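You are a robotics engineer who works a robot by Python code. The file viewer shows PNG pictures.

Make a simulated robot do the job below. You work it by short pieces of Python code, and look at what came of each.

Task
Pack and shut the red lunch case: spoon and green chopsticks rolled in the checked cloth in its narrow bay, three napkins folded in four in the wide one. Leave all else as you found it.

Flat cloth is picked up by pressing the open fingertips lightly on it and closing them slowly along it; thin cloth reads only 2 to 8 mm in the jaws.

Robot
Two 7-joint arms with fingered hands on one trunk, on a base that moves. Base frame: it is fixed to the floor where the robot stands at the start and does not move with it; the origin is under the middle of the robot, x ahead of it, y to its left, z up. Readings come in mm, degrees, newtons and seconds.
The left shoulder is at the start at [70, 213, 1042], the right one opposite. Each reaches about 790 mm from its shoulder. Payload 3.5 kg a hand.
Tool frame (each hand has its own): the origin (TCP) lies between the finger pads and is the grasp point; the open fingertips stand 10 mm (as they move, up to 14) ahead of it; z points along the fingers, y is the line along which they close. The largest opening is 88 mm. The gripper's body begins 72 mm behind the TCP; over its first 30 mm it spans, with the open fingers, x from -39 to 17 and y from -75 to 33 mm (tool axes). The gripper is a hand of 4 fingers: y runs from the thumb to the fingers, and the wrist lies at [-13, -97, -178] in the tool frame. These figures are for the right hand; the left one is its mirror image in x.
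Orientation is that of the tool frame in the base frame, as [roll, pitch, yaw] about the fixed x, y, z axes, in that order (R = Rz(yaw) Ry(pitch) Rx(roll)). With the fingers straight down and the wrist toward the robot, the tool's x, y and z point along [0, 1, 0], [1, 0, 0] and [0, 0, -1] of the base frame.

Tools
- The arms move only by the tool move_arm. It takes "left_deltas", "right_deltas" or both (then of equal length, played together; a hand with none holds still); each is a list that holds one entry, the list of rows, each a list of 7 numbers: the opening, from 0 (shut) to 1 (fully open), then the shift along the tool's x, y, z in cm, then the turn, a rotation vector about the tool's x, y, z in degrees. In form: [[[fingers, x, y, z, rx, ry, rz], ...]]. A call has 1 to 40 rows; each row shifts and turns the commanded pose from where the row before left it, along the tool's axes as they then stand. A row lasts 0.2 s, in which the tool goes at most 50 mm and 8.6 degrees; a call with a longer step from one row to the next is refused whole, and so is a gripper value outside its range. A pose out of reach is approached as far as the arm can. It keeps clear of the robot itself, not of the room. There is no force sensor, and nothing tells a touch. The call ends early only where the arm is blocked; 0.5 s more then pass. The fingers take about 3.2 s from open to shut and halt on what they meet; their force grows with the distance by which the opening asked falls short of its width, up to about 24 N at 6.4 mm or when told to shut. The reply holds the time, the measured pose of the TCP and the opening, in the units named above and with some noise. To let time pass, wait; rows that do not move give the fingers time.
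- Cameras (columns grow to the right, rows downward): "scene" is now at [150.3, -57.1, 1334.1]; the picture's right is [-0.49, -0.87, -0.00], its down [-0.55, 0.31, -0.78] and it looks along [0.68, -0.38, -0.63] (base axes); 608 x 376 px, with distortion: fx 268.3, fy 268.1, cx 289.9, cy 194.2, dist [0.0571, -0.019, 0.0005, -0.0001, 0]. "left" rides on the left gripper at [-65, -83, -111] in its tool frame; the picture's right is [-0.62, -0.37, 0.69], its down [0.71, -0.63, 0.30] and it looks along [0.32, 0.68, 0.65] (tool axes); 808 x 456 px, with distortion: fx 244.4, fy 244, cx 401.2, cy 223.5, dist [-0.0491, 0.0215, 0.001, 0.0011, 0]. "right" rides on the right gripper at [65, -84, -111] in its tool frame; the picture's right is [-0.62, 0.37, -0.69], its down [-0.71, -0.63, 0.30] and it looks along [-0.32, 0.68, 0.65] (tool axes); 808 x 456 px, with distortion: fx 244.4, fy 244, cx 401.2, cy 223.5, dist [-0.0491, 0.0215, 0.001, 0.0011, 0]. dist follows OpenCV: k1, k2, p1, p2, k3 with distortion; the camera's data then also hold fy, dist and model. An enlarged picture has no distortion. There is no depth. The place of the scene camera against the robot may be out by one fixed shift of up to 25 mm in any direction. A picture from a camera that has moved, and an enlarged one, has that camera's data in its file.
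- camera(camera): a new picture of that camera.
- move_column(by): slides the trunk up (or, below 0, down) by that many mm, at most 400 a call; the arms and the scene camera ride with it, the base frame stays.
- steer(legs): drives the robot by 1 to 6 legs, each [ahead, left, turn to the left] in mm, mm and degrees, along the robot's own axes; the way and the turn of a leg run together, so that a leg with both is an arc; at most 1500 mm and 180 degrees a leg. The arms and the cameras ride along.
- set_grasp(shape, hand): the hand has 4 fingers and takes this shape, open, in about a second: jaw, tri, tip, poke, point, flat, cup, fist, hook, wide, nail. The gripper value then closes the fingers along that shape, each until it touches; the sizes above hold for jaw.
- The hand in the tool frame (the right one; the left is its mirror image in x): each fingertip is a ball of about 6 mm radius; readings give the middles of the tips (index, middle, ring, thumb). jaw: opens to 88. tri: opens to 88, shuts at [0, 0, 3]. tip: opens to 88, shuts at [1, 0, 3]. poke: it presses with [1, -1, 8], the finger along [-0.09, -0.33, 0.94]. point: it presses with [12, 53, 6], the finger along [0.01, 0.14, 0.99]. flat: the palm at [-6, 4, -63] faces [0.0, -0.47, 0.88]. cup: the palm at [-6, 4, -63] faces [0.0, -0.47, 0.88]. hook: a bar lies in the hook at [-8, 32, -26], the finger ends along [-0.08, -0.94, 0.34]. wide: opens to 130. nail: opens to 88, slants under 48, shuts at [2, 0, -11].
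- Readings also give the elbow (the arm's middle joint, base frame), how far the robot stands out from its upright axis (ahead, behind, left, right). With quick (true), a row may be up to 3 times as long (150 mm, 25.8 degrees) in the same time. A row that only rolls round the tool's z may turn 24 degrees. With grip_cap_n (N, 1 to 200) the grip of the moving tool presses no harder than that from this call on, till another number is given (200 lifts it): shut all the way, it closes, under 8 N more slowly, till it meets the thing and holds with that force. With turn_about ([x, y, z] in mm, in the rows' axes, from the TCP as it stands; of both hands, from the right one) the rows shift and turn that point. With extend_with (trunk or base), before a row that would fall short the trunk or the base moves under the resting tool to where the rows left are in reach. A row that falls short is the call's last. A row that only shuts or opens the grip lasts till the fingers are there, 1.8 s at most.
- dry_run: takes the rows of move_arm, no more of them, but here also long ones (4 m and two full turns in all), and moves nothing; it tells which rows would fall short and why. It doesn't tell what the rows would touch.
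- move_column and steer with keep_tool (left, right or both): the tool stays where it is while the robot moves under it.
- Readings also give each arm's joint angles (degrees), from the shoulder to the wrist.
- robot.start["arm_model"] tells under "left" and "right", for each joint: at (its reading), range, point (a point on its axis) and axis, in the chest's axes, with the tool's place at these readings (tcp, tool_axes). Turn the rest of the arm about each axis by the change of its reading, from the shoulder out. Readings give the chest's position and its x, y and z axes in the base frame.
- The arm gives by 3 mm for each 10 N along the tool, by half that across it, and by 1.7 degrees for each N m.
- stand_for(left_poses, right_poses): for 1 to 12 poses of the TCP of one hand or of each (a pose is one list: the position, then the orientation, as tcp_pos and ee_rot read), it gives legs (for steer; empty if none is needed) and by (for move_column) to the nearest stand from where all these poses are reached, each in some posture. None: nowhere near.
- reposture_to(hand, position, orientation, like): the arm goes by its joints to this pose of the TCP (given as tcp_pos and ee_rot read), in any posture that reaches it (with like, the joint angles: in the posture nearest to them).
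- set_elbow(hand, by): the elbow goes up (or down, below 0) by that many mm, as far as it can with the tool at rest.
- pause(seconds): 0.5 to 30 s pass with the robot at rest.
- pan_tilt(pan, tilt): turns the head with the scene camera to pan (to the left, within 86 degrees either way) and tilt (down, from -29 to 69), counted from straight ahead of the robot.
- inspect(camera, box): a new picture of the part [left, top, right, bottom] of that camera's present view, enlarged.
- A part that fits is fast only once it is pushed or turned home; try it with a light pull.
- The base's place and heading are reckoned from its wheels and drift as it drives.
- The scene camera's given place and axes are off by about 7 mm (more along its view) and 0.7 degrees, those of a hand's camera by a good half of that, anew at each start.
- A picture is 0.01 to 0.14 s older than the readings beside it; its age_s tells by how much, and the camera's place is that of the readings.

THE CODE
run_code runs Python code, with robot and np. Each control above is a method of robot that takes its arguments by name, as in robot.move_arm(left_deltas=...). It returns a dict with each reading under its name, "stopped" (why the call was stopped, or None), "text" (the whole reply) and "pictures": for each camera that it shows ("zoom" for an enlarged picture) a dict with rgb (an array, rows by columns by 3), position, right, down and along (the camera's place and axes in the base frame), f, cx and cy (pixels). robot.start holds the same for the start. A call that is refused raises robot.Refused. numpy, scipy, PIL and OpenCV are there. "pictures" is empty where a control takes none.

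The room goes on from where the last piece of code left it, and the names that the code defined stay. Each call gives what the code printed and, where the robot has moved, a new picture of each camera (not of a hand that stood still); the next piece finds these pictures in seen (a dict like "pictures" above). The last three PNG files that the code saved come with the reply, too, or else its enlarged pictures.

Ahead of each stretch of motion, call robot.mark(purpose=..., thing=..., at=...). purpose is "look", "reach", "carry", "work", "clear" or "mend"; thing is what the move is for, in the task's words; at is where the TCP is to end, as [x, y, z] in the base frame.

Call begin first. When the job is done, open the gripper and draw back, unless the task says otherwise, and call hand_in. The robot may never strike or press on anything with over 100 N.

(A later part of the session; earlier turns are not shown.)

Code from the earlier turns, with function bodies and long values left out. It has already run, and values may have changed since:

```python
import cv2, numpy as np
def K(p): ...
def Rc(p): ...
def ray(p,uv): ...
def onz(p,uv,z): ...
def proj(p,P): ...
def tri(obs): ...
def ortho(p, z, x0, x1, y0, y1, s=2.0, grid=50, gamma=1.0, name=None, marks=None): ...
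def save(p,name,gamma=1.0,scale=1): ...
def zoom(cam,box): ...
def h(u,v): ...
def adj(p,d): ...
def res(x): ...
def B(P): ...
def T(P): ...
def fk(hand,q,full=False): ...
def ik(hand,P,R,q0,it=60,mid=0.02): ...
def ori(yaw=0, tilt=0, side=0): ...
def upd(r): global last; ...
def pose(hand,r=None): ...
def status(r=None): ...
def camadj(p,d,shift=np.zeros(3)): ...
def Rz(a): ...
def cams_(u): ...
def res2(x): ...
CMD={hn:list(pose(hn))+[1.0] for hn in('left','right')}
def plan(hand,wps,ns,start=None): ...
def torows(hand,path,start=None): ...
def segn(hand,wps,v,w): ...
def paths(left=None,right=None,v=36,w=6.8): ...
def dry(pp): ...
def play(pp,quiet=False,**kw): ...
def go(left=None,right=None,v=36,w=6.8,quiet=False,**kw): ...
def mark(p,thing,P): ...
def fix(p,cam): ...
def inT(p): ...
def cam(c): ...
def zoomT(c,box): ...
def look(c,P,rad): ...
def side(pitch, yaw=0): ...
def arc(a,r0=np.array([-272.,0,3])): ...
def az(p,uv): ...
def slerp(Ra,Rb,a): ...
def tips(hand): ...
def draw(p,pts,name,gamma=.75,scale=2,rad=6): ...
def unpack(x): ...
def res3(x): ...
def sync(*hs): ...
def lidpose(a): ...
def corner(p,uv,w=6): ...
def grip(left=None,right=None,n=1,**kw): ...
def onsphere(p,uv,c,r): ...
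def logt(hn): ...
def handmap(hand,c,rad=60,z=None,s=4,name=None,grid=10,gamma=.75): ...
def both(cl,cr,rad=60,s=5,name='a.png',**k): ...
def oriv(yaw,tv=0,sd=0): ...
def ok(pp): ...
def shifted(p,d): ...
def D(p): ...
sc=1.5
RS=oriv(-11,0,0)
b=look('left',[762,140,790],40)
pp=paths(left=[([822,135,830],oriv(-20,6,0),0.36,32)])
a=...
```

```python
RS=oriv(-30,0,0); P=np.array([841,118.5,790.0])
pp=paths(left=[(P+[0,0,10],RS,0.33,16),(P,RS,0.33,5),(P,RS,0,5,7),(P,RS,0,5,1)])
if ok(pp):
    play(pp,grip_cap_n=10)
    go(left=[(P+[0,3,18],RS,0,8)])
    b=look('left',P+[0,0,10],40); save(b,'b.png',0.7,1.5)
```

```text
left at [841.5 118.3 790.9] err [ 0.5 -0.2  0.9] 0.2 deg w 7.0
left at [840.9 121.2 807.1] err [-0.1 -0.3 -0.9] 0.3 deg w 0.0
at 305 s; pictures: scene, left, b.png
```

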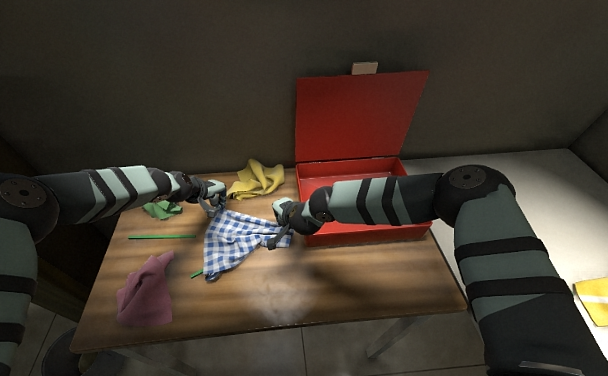

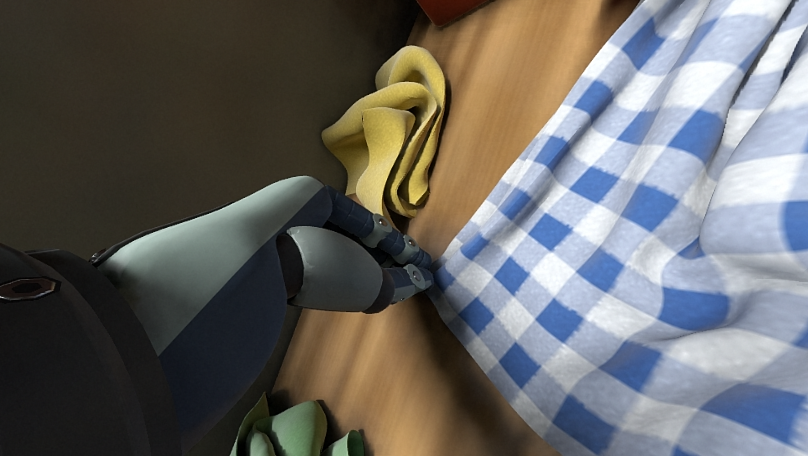

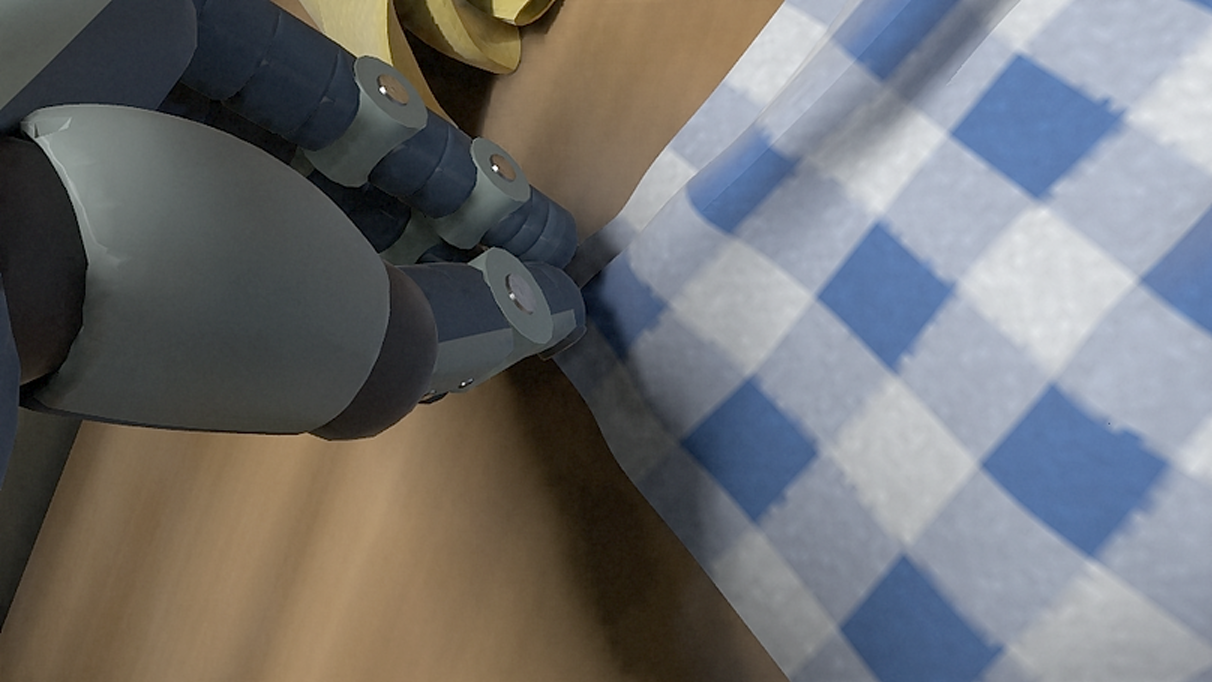

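```python
mark('mend','checked cloth',[820,58,960])
pp=paths(left=[([830,148,860],oriv(-26,10,0),0,14),([828,153,955],oriv(-22,20,0),0,12)],
         right=[([812,-40,853],oriv(22,10,0),0,14),([817,-36,950],oriv(22,20,0),0,12)])
if ok(pp):
    play(pp,grip_cap_n=10); status()
    a=look('scene',[740,60,820],190); save(a,'a.png',0.8,2)
    save(cam('left'),'l.png',0.8,1.5)
```

```text
left at [828.  153.1 955.3] err [0.  0.1 0.3] 0.3 deg w 0.0
right at [817.2 -36.  949.9] err [ 0.2  0.  -0.1] 0.3 deg w 0.0
left [828.  153.1 955.3] z [0.34, -0.0, -0.94] y [0.87, -0.38, 0.31] w 0.0 jaw q [121.0, 32.0, 35.0, 100.0, 12.0, 23.0, -53.0] elb [ 503.  348. 1276.]
right [817.2 -36.  949.9] z [0.34, 0.0, -0.94] y [0.87, 0.38, 0.32] w 0.0 jaw q [104.0, 21.0, 64.0, 94.0, 34.0, 34.0, -50.0] elb [ 541. -302. 1221.]
t 308.0 stopped None chest [ 199.3   -3.8 1162. ] base [187.0, -52.8, -15.2]
at 309 s; pictures: scene, right, left, a.png, l.png
```

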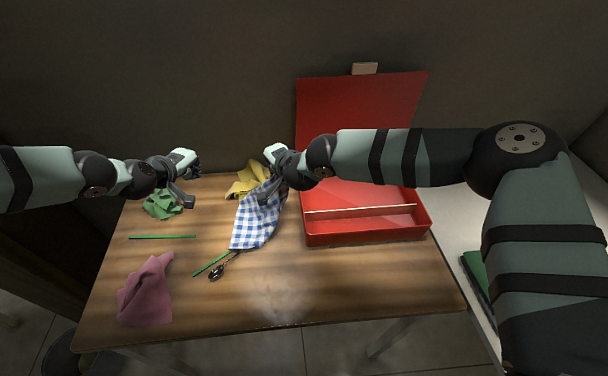

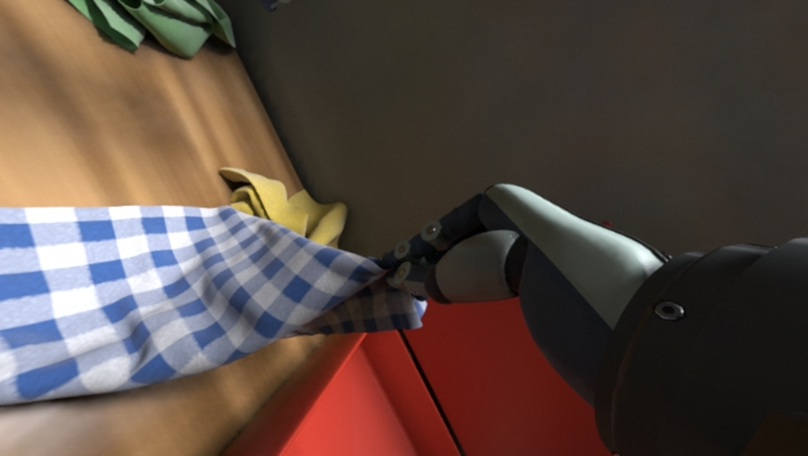

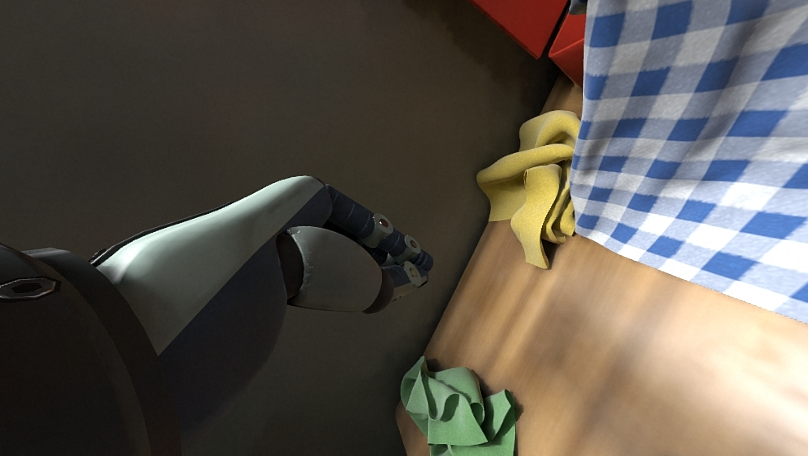

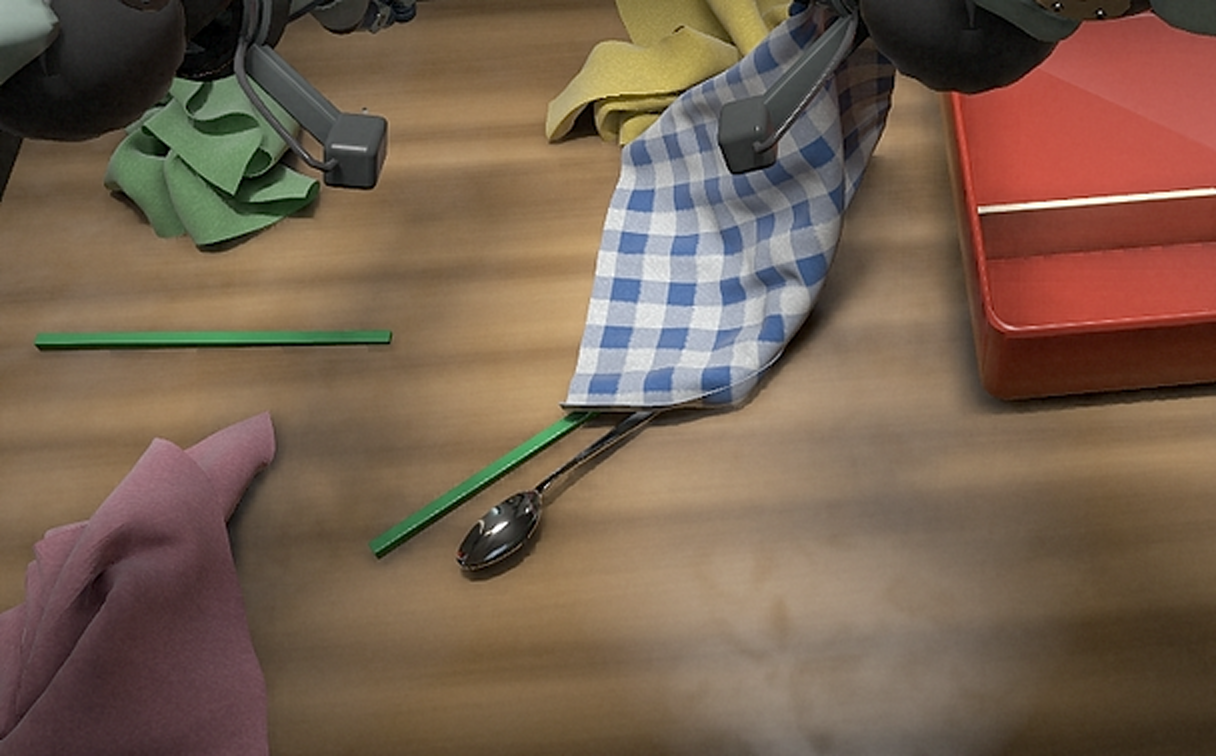

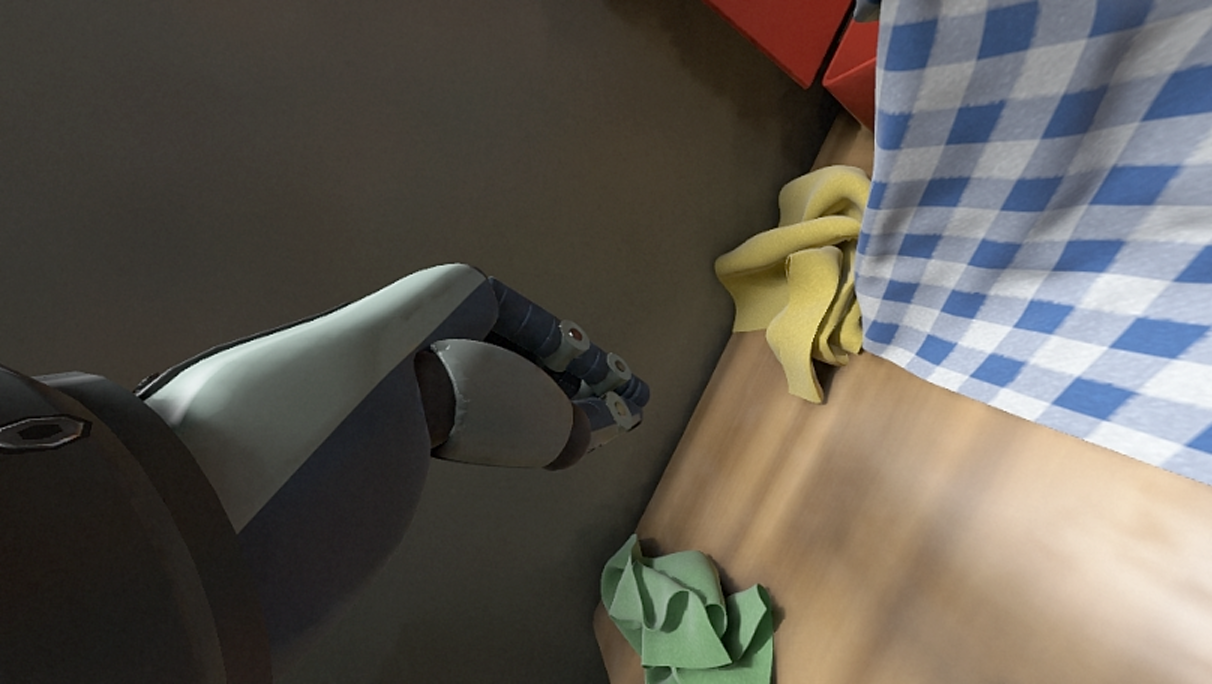

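```python
for nm,q in dict(s2L=(376,548),s2in=(585,414),bowltip=(462,568),neck=(540,489),hand=(650,412),cNL=(562,405),cFL=(624,148)).items(): print(nm,onz(a,h(*q),788))
for u in (900,930,950):
  for tl in (20,35,50):
    pp=paths(left=[([u,155,835],oriv(-20,tl,0),0)],right=[([u-11,-50,830],oriv(20,tl,0),0)])
    print(u,tl,ok(pp))
b=look('scene',[665,110,790],60); save(b,'b.png',0.7,2)
```

```text
s2L [641.5 179.3 788. ]
s2in [700.9  85.5 788. ]
bowltip [627.9 138.9 788. ]
neck [663.3 105.4 788. ]
hand [698.8  53.7 788. ]
cNL [707.  97. 788.]
cFL [866.   69.5 788. ]
900 20 True
900 35 True
900 50 True
930 20 True
930 35 True
930 50 True
950 20 True
950 35 True
950 50 True
at 309 s; pictures: scene, b.png
```

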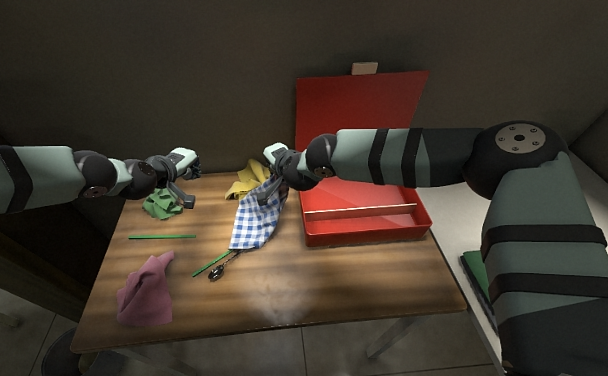

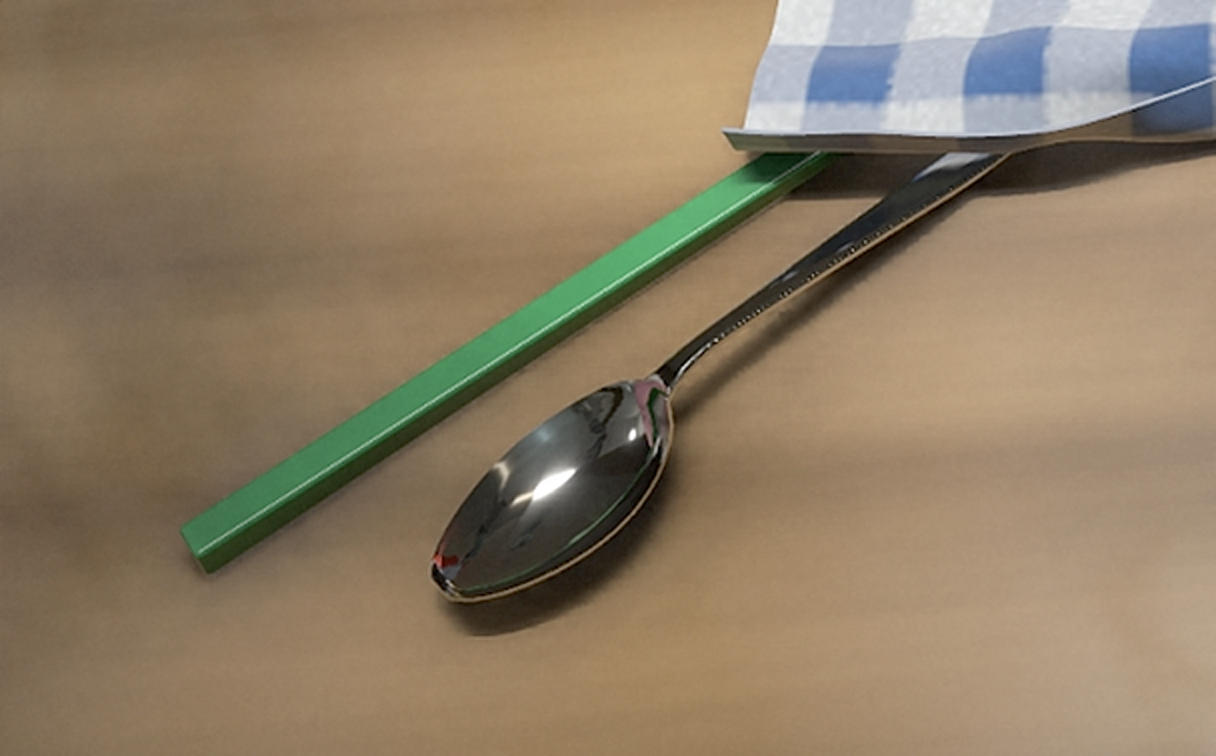

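```python
mark('mend','checked cloth',[800,20,1105])
pp=paths(right=[([805,-15,1030],oriv(15,25,0),0,16),([800,15,1105],oriv(8,30,0),0,16)],
         left=[([810,190,950],oriv(-10,15,-25),0.4,16),([790,200,935],oriv(0,10,-55),0.55,16)])
if ok(pp):
    play(pp); status()
    a=look('scene',[800,20,930],170); save(a,'a.png',0.8,2)
    save(cam('left'),'l.png',0.8,1.5)
```

```text
left at [790.  198.8 935.1] err [-0.  -1.2  0.1] 0.3 deg w 46.0
right at [ 800.    14.4 1104.5] err [ 0.  -0.6 -0.5] 0.3 deg w 0.0
left [790.  198.8 935.1] z [0.09, -0.82, -0.57] y [0.99, -0.0, 0.17] w 46.0 jaw q [100.0, 57.0, 41.0, 89.0, -20.0, -13.0, -29.0] elb [ 451.  441. 1174.]
right [ 800.    14.4 1104.5] z [0.5, -0.0, -0.86] y [0.86, 0.14, 0.5] w 0.0 jaw q [117.0, 9.0, 79.0, 94.0, 68.0, 40.0, -18.0] elb [ 528. -240. 1292.]
t 312.1 stopped None chest [ 199.2   -2.8 1163. ] base [187.0, -52.8, -15.2]
at 314 s; pictures: scene, right, left, a.png, l.png
```

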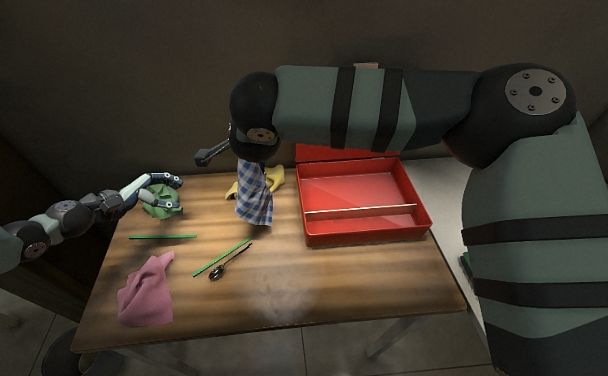

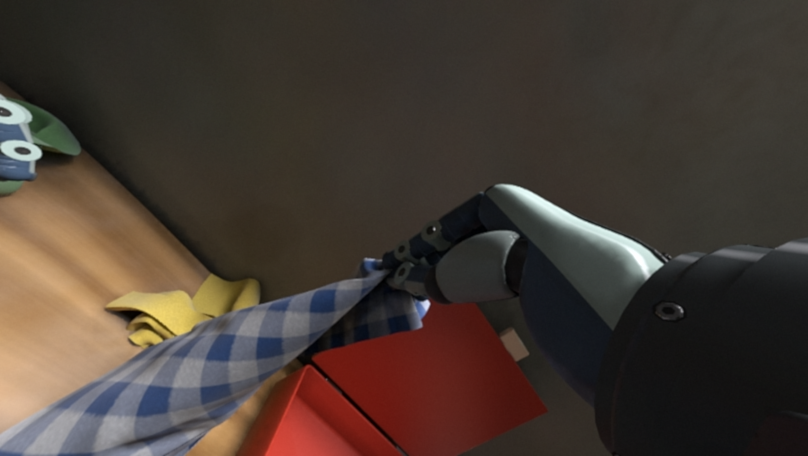

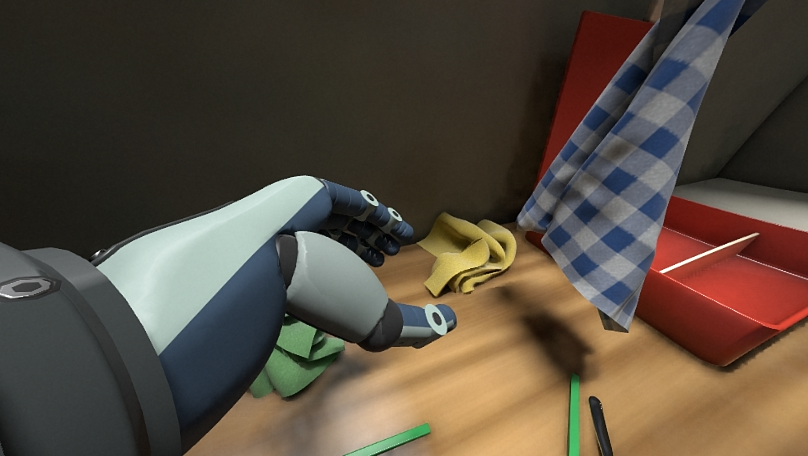

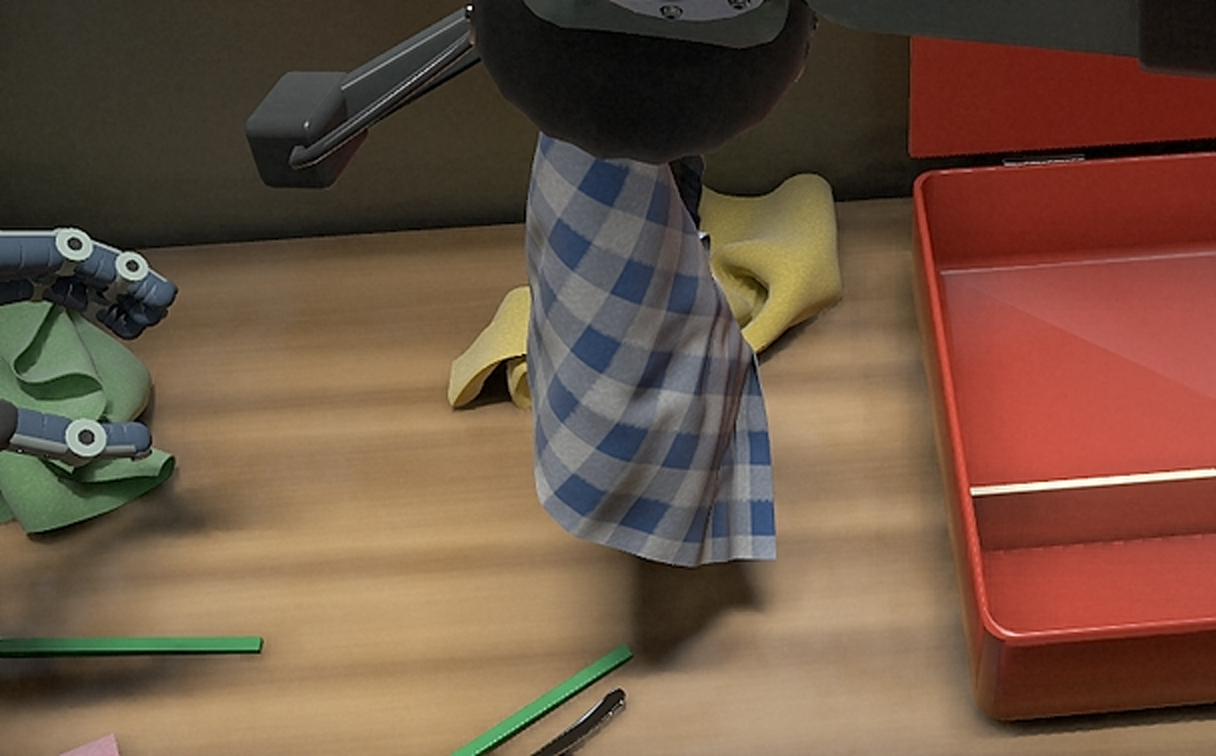

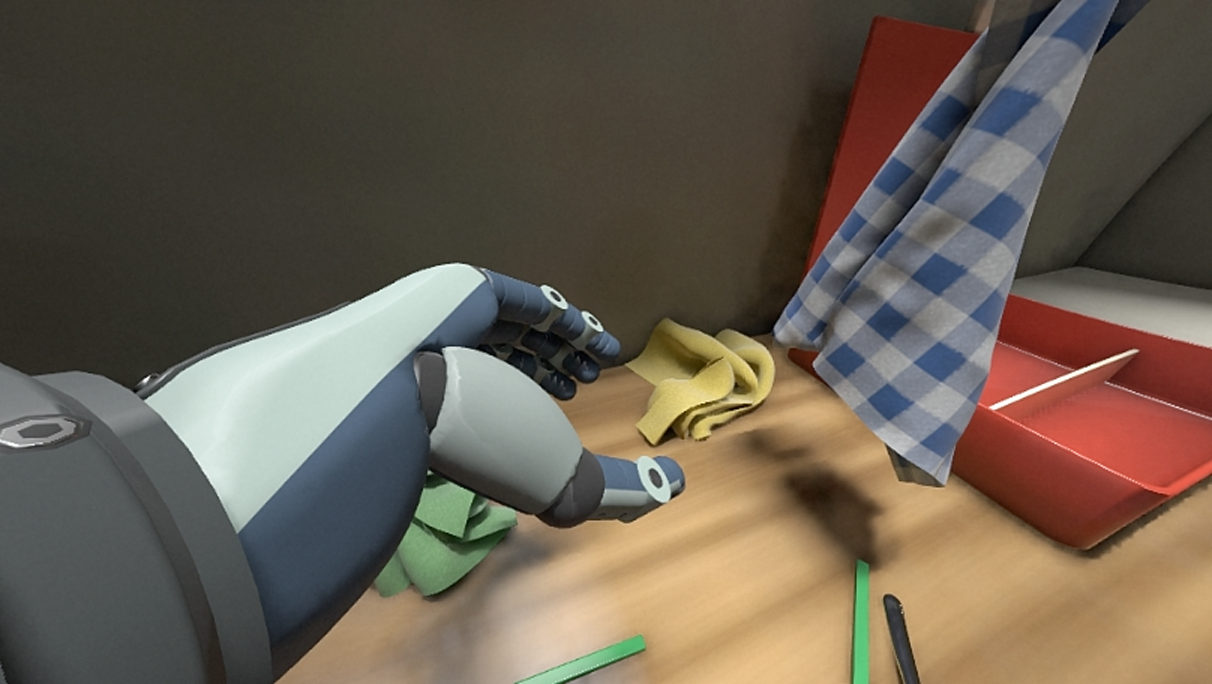

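```python
b=zoomT('left',[470,130,680,340]); save(b,'b.png',0.7,1.5)
b2=zoomT('left',[560,0,808,170]); save(b2,'b2.png',0.6,1.5)
c=look('scene',[830,10,900],70); save(c,'c.png',0.6,2)
pl=cam('left'); ps=cam('scene')
print(tri([(pl,(628,331)),(a,h(776,558))]), tri([(pl,(543,245)),(a,h(541,505))]), tri([(pl,(519,222)),(a,h(704,237))]))
```

```text
(array([748.3, -32.1, 820.9]), [5.5, 5.5]) (array([781.2,  59.1, 889.4]), [31.7, 31.7]) (array([893.9, -12.9, 869.6]), [1.0, 1.0])
at 315 s; pictures: b.png, b2.png, c.png
```

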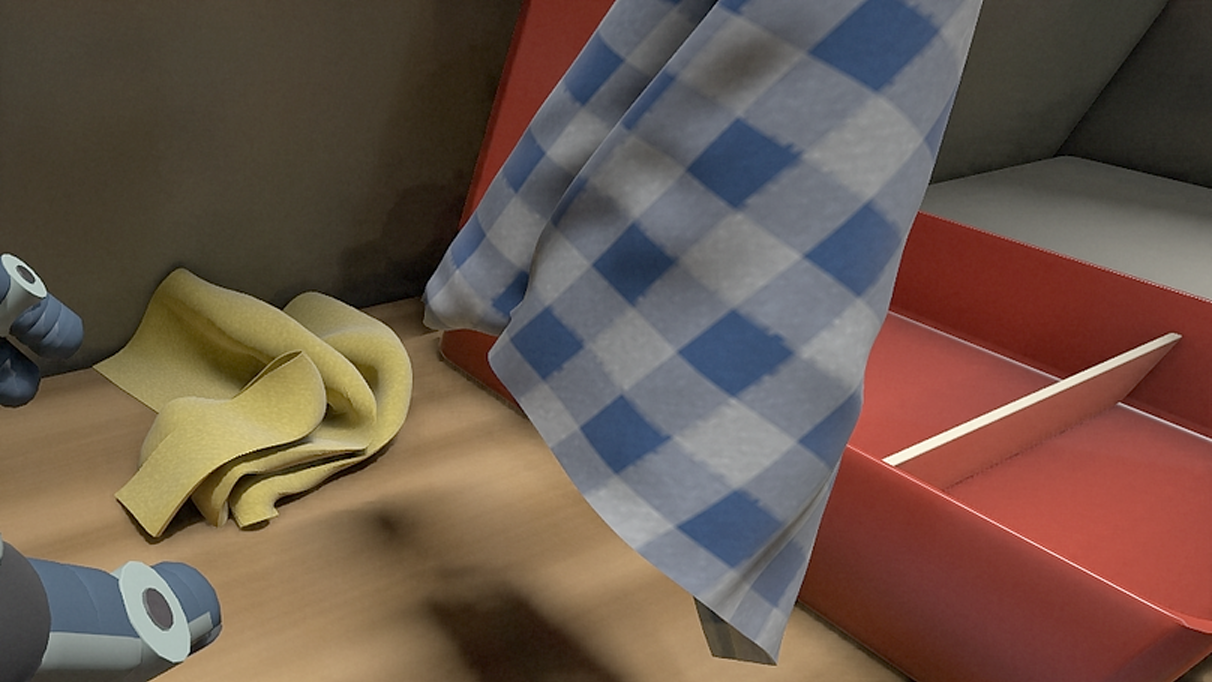

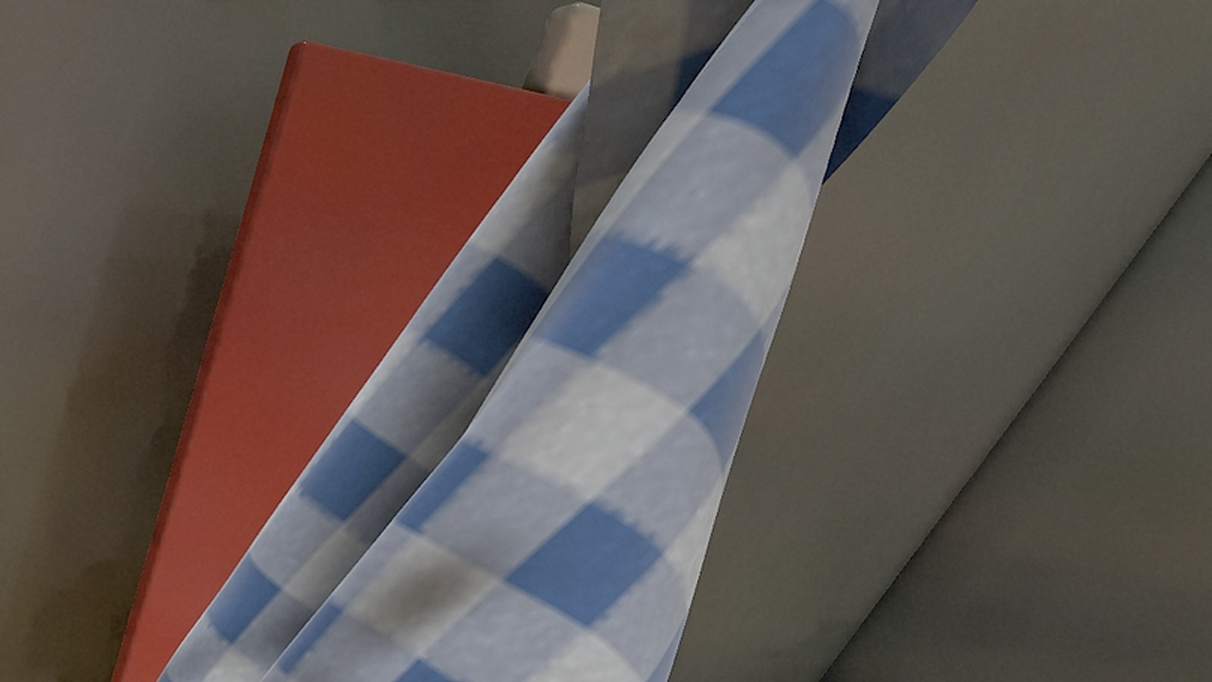

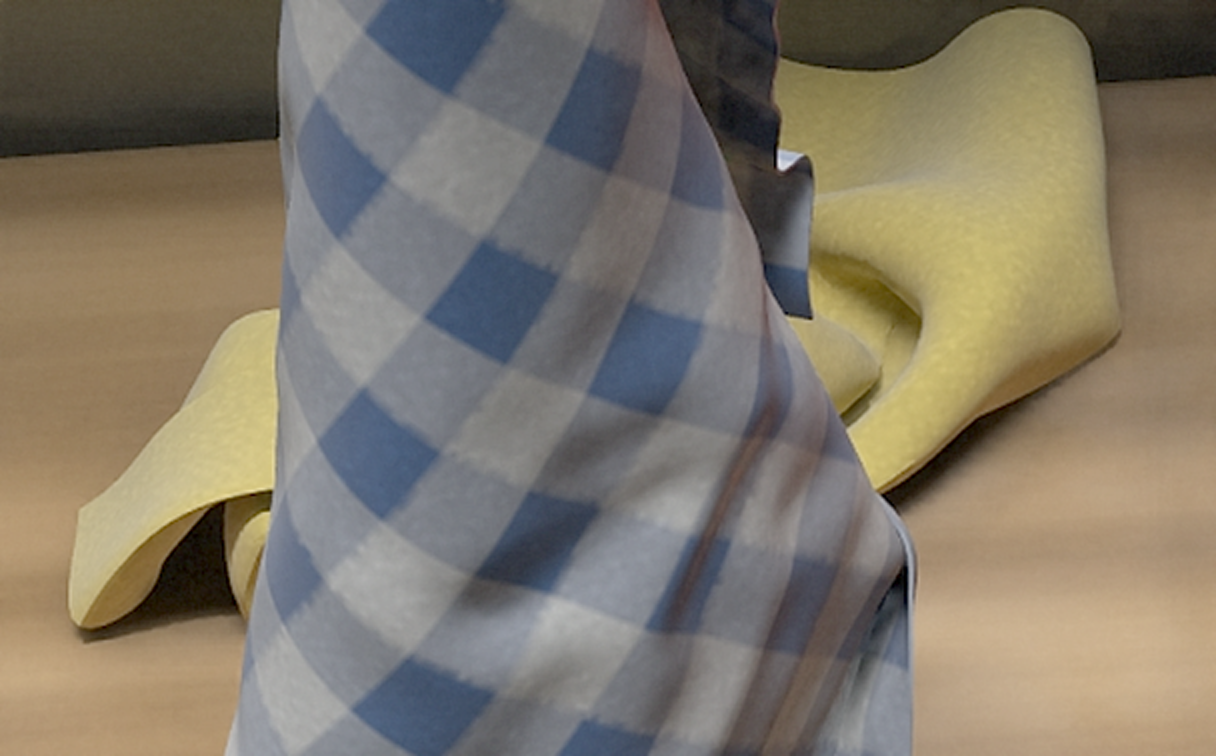

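```python
H0=np.array([810,10,1110.])
for nm,uv,r in [('farflute',(519,222),215),('farflute',(519,222),225),('front',(543,245),234),('front',(543,245),245),('low',(628,331),300)]:
    try: print(nm,r,onsphere(pl,uv,H0,r))
    except Exception as e: print(nm,e)
for nm,uv,r in [('corner?',h(812,318),215),('curl',h(800,155),215)]:
    print(nm,onsphere(c,uv,H0-[4,0,0],r))
print(tri([(b,(428/sc,322/sc)),(c,h(800,155))]),tri([(b,(428/sc,322/sc)),(c,h(812,318))]))
pr=cam('right'); save(pr,'r.png',0.7,1.5)
```

```text
farflute 215 [array([753.1, 174.9, 984.4]), array([853.6,  40.2, 901.6])]
farflute 225 [array([741.8, 190.1, 993.7]), array([864.9,  25. , 892.3])]
front 234 [array([727.8, 197.1, 996. ]), array([834.2,  14.4, 877.3])]
front 245 [array([ 719. ,  212.2, 1005.8]), array([843. ,  -0.7, 867.5])]
low 300 [array([ 691.5,  279.5, 1052.6]), array([743.4, -28. , 820. ])]
corner? [array([ 600.1,  -27.2, 1159.5]), array([835.6, -22.2, 899.5])]
curl [array([ 604.2,  -27.4, 1174. ]), array([864.6, -22.1, 905.6])]
(array([898.4, -21.8, 860.7]), [7.1, 7.1]) (array([886.8, -20.5, 852.9]), [6.6, 6.6])
at 315 s; pictures: r.png
```

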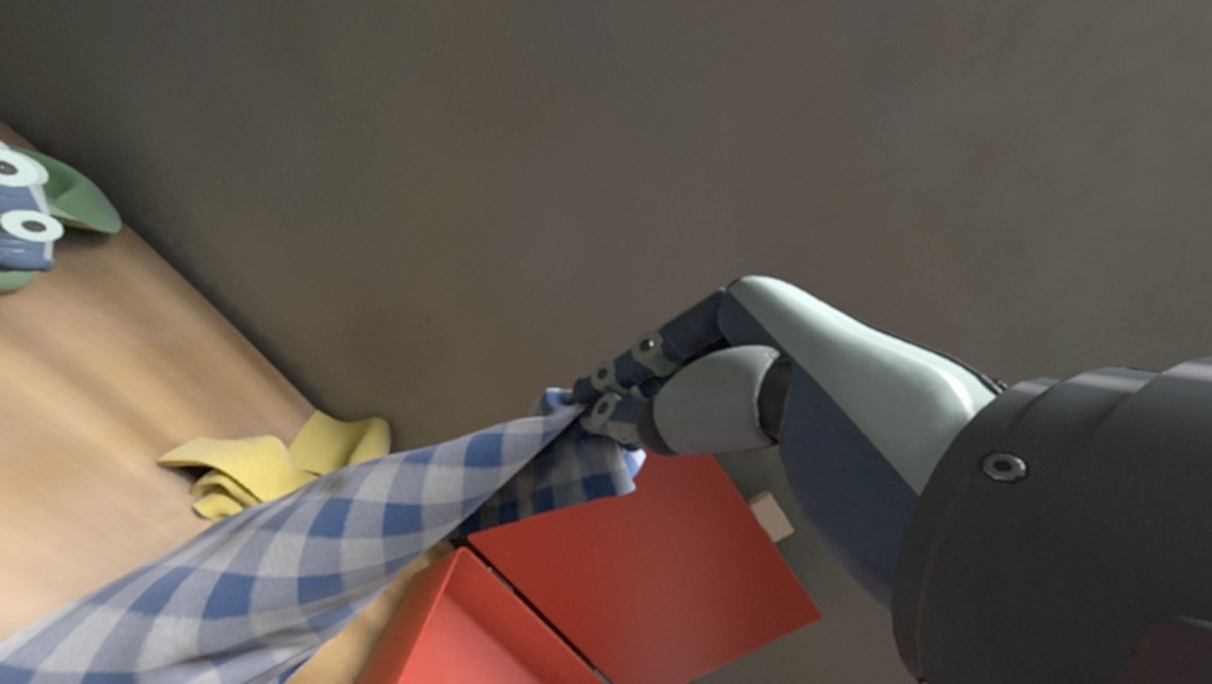

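```python
mark('mend','checked cloth',[790,0,1110])
for tl,sd in ((15,20),(20,0),(0,30)):
    pp=paths(right=[([790,0,1110],ori(95,30,0) if tl==0 else oriv(95,tl,sd),0,16)])
    print(tl,sd,ok(pp))
```

```text
15 20 True
20 0 True
0 30 True
at 315 s; pictures: scene
```

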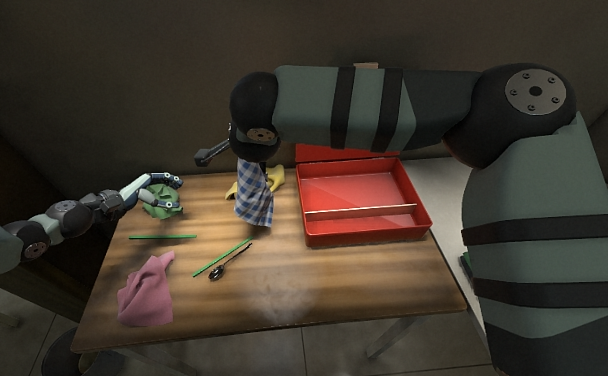

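```python
pp=paths(right=[([790,0,1110],ori(95,30,0),0,16)])
play(pp)
upd(robot.pause(seconds=0.6))
a=look('scene',[790,20,930],150); save(a,'a.png',0.7,2)
pl=cam('left'); save(pl,'l.png',0.7,1.5)
pr=cam('right'); save(pr,'r.png',0.7,1.5)
```

```text
right at [ 790.    -0.6 1109.1] err [ 0.  -0.6 -0.9] 0.4 deg w 0.0
at 320 s; pictures: scene, right, a.png, l.png, r.png
```

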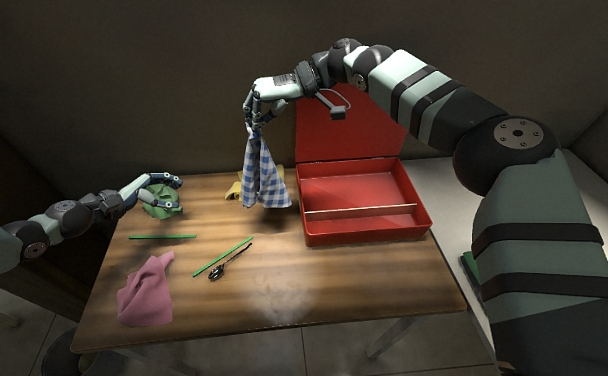

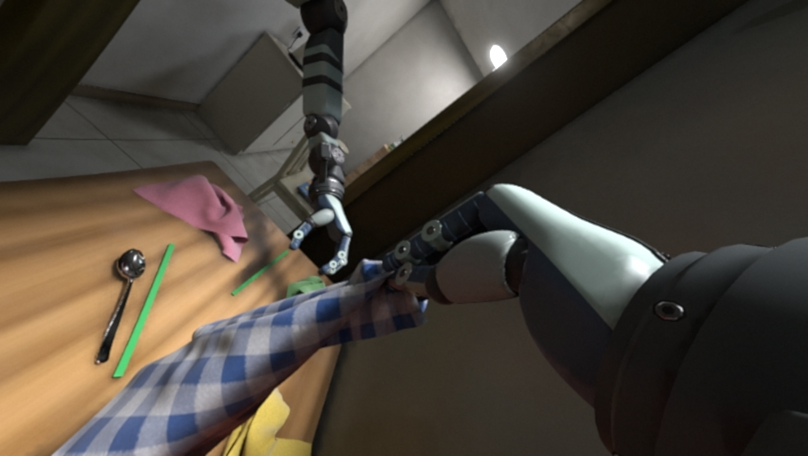

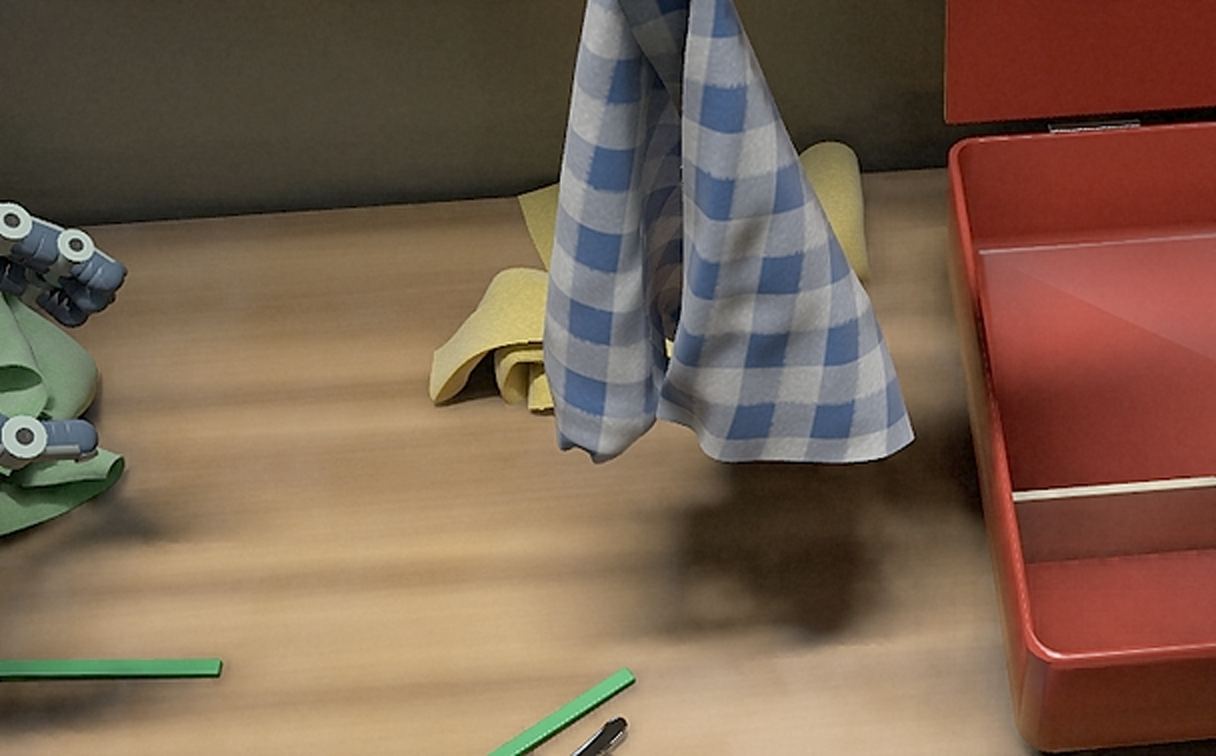

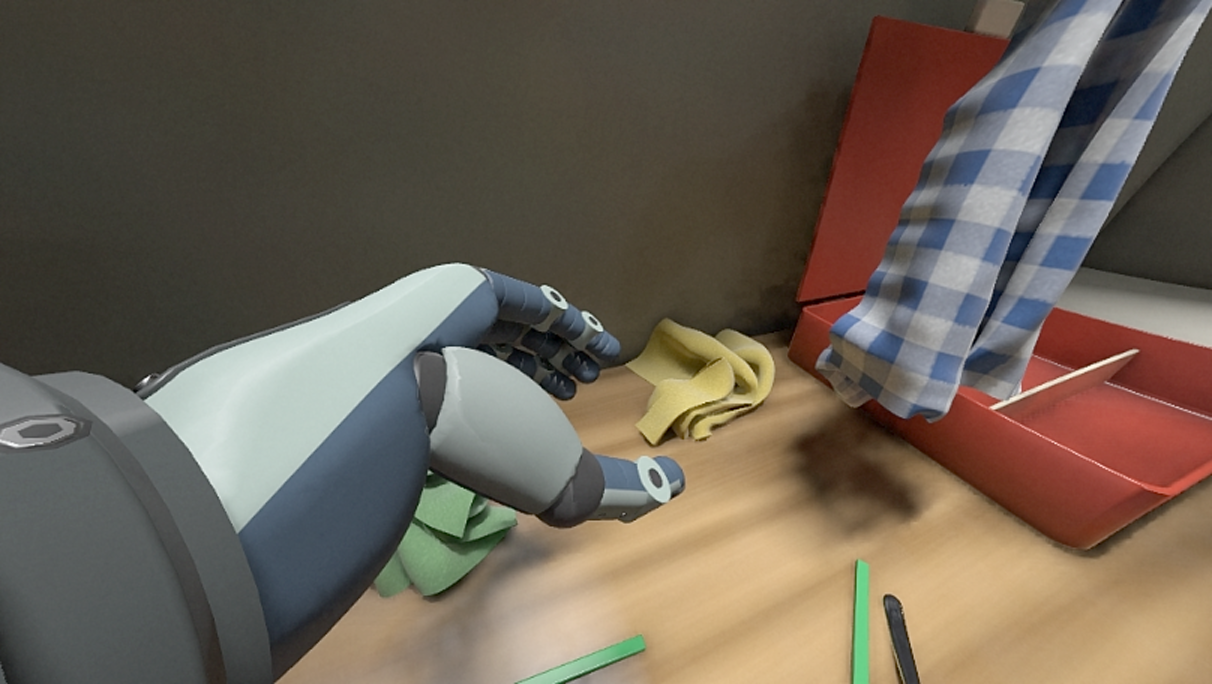

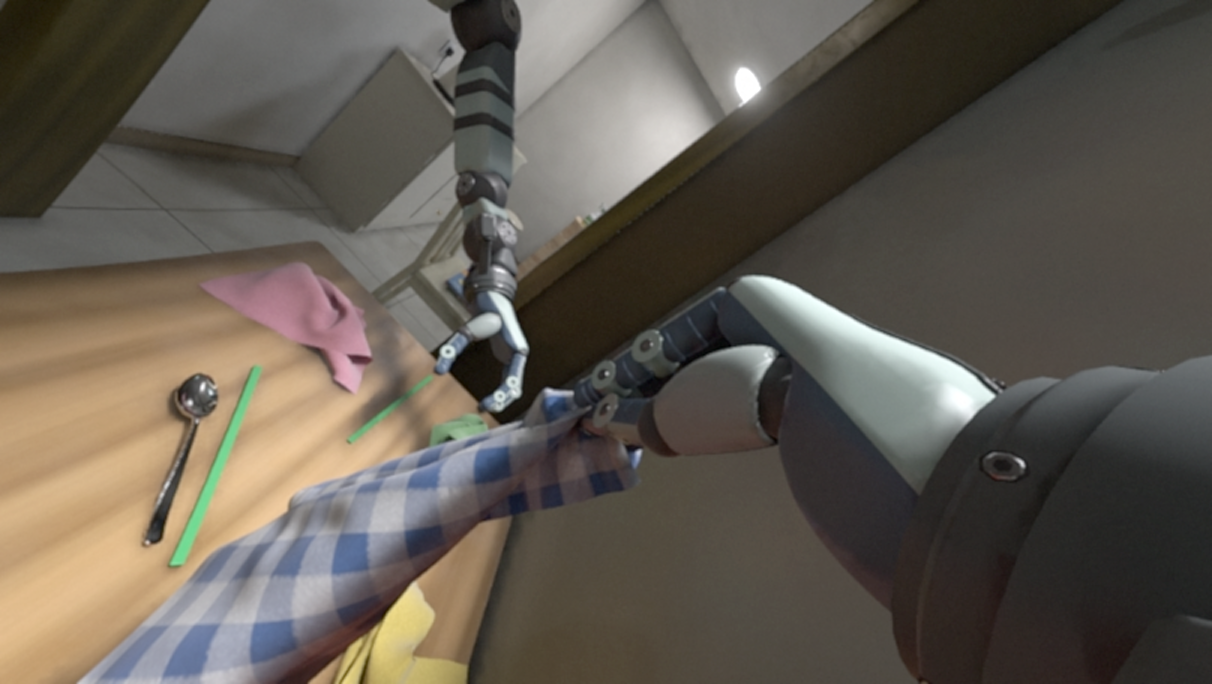

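```python
b=zoomT('left',[520,170,680,300]); save(b,'b.png',0.7,1.5)
c=look('scene',[790,35,900],50); save(c,'c.png',0.6,2)
d=look('scene',[790,10,1060],80); save(d,'d.png',0.6,2)
```

```text
at 320 s; pictures: b.png, c.png, d.png
```

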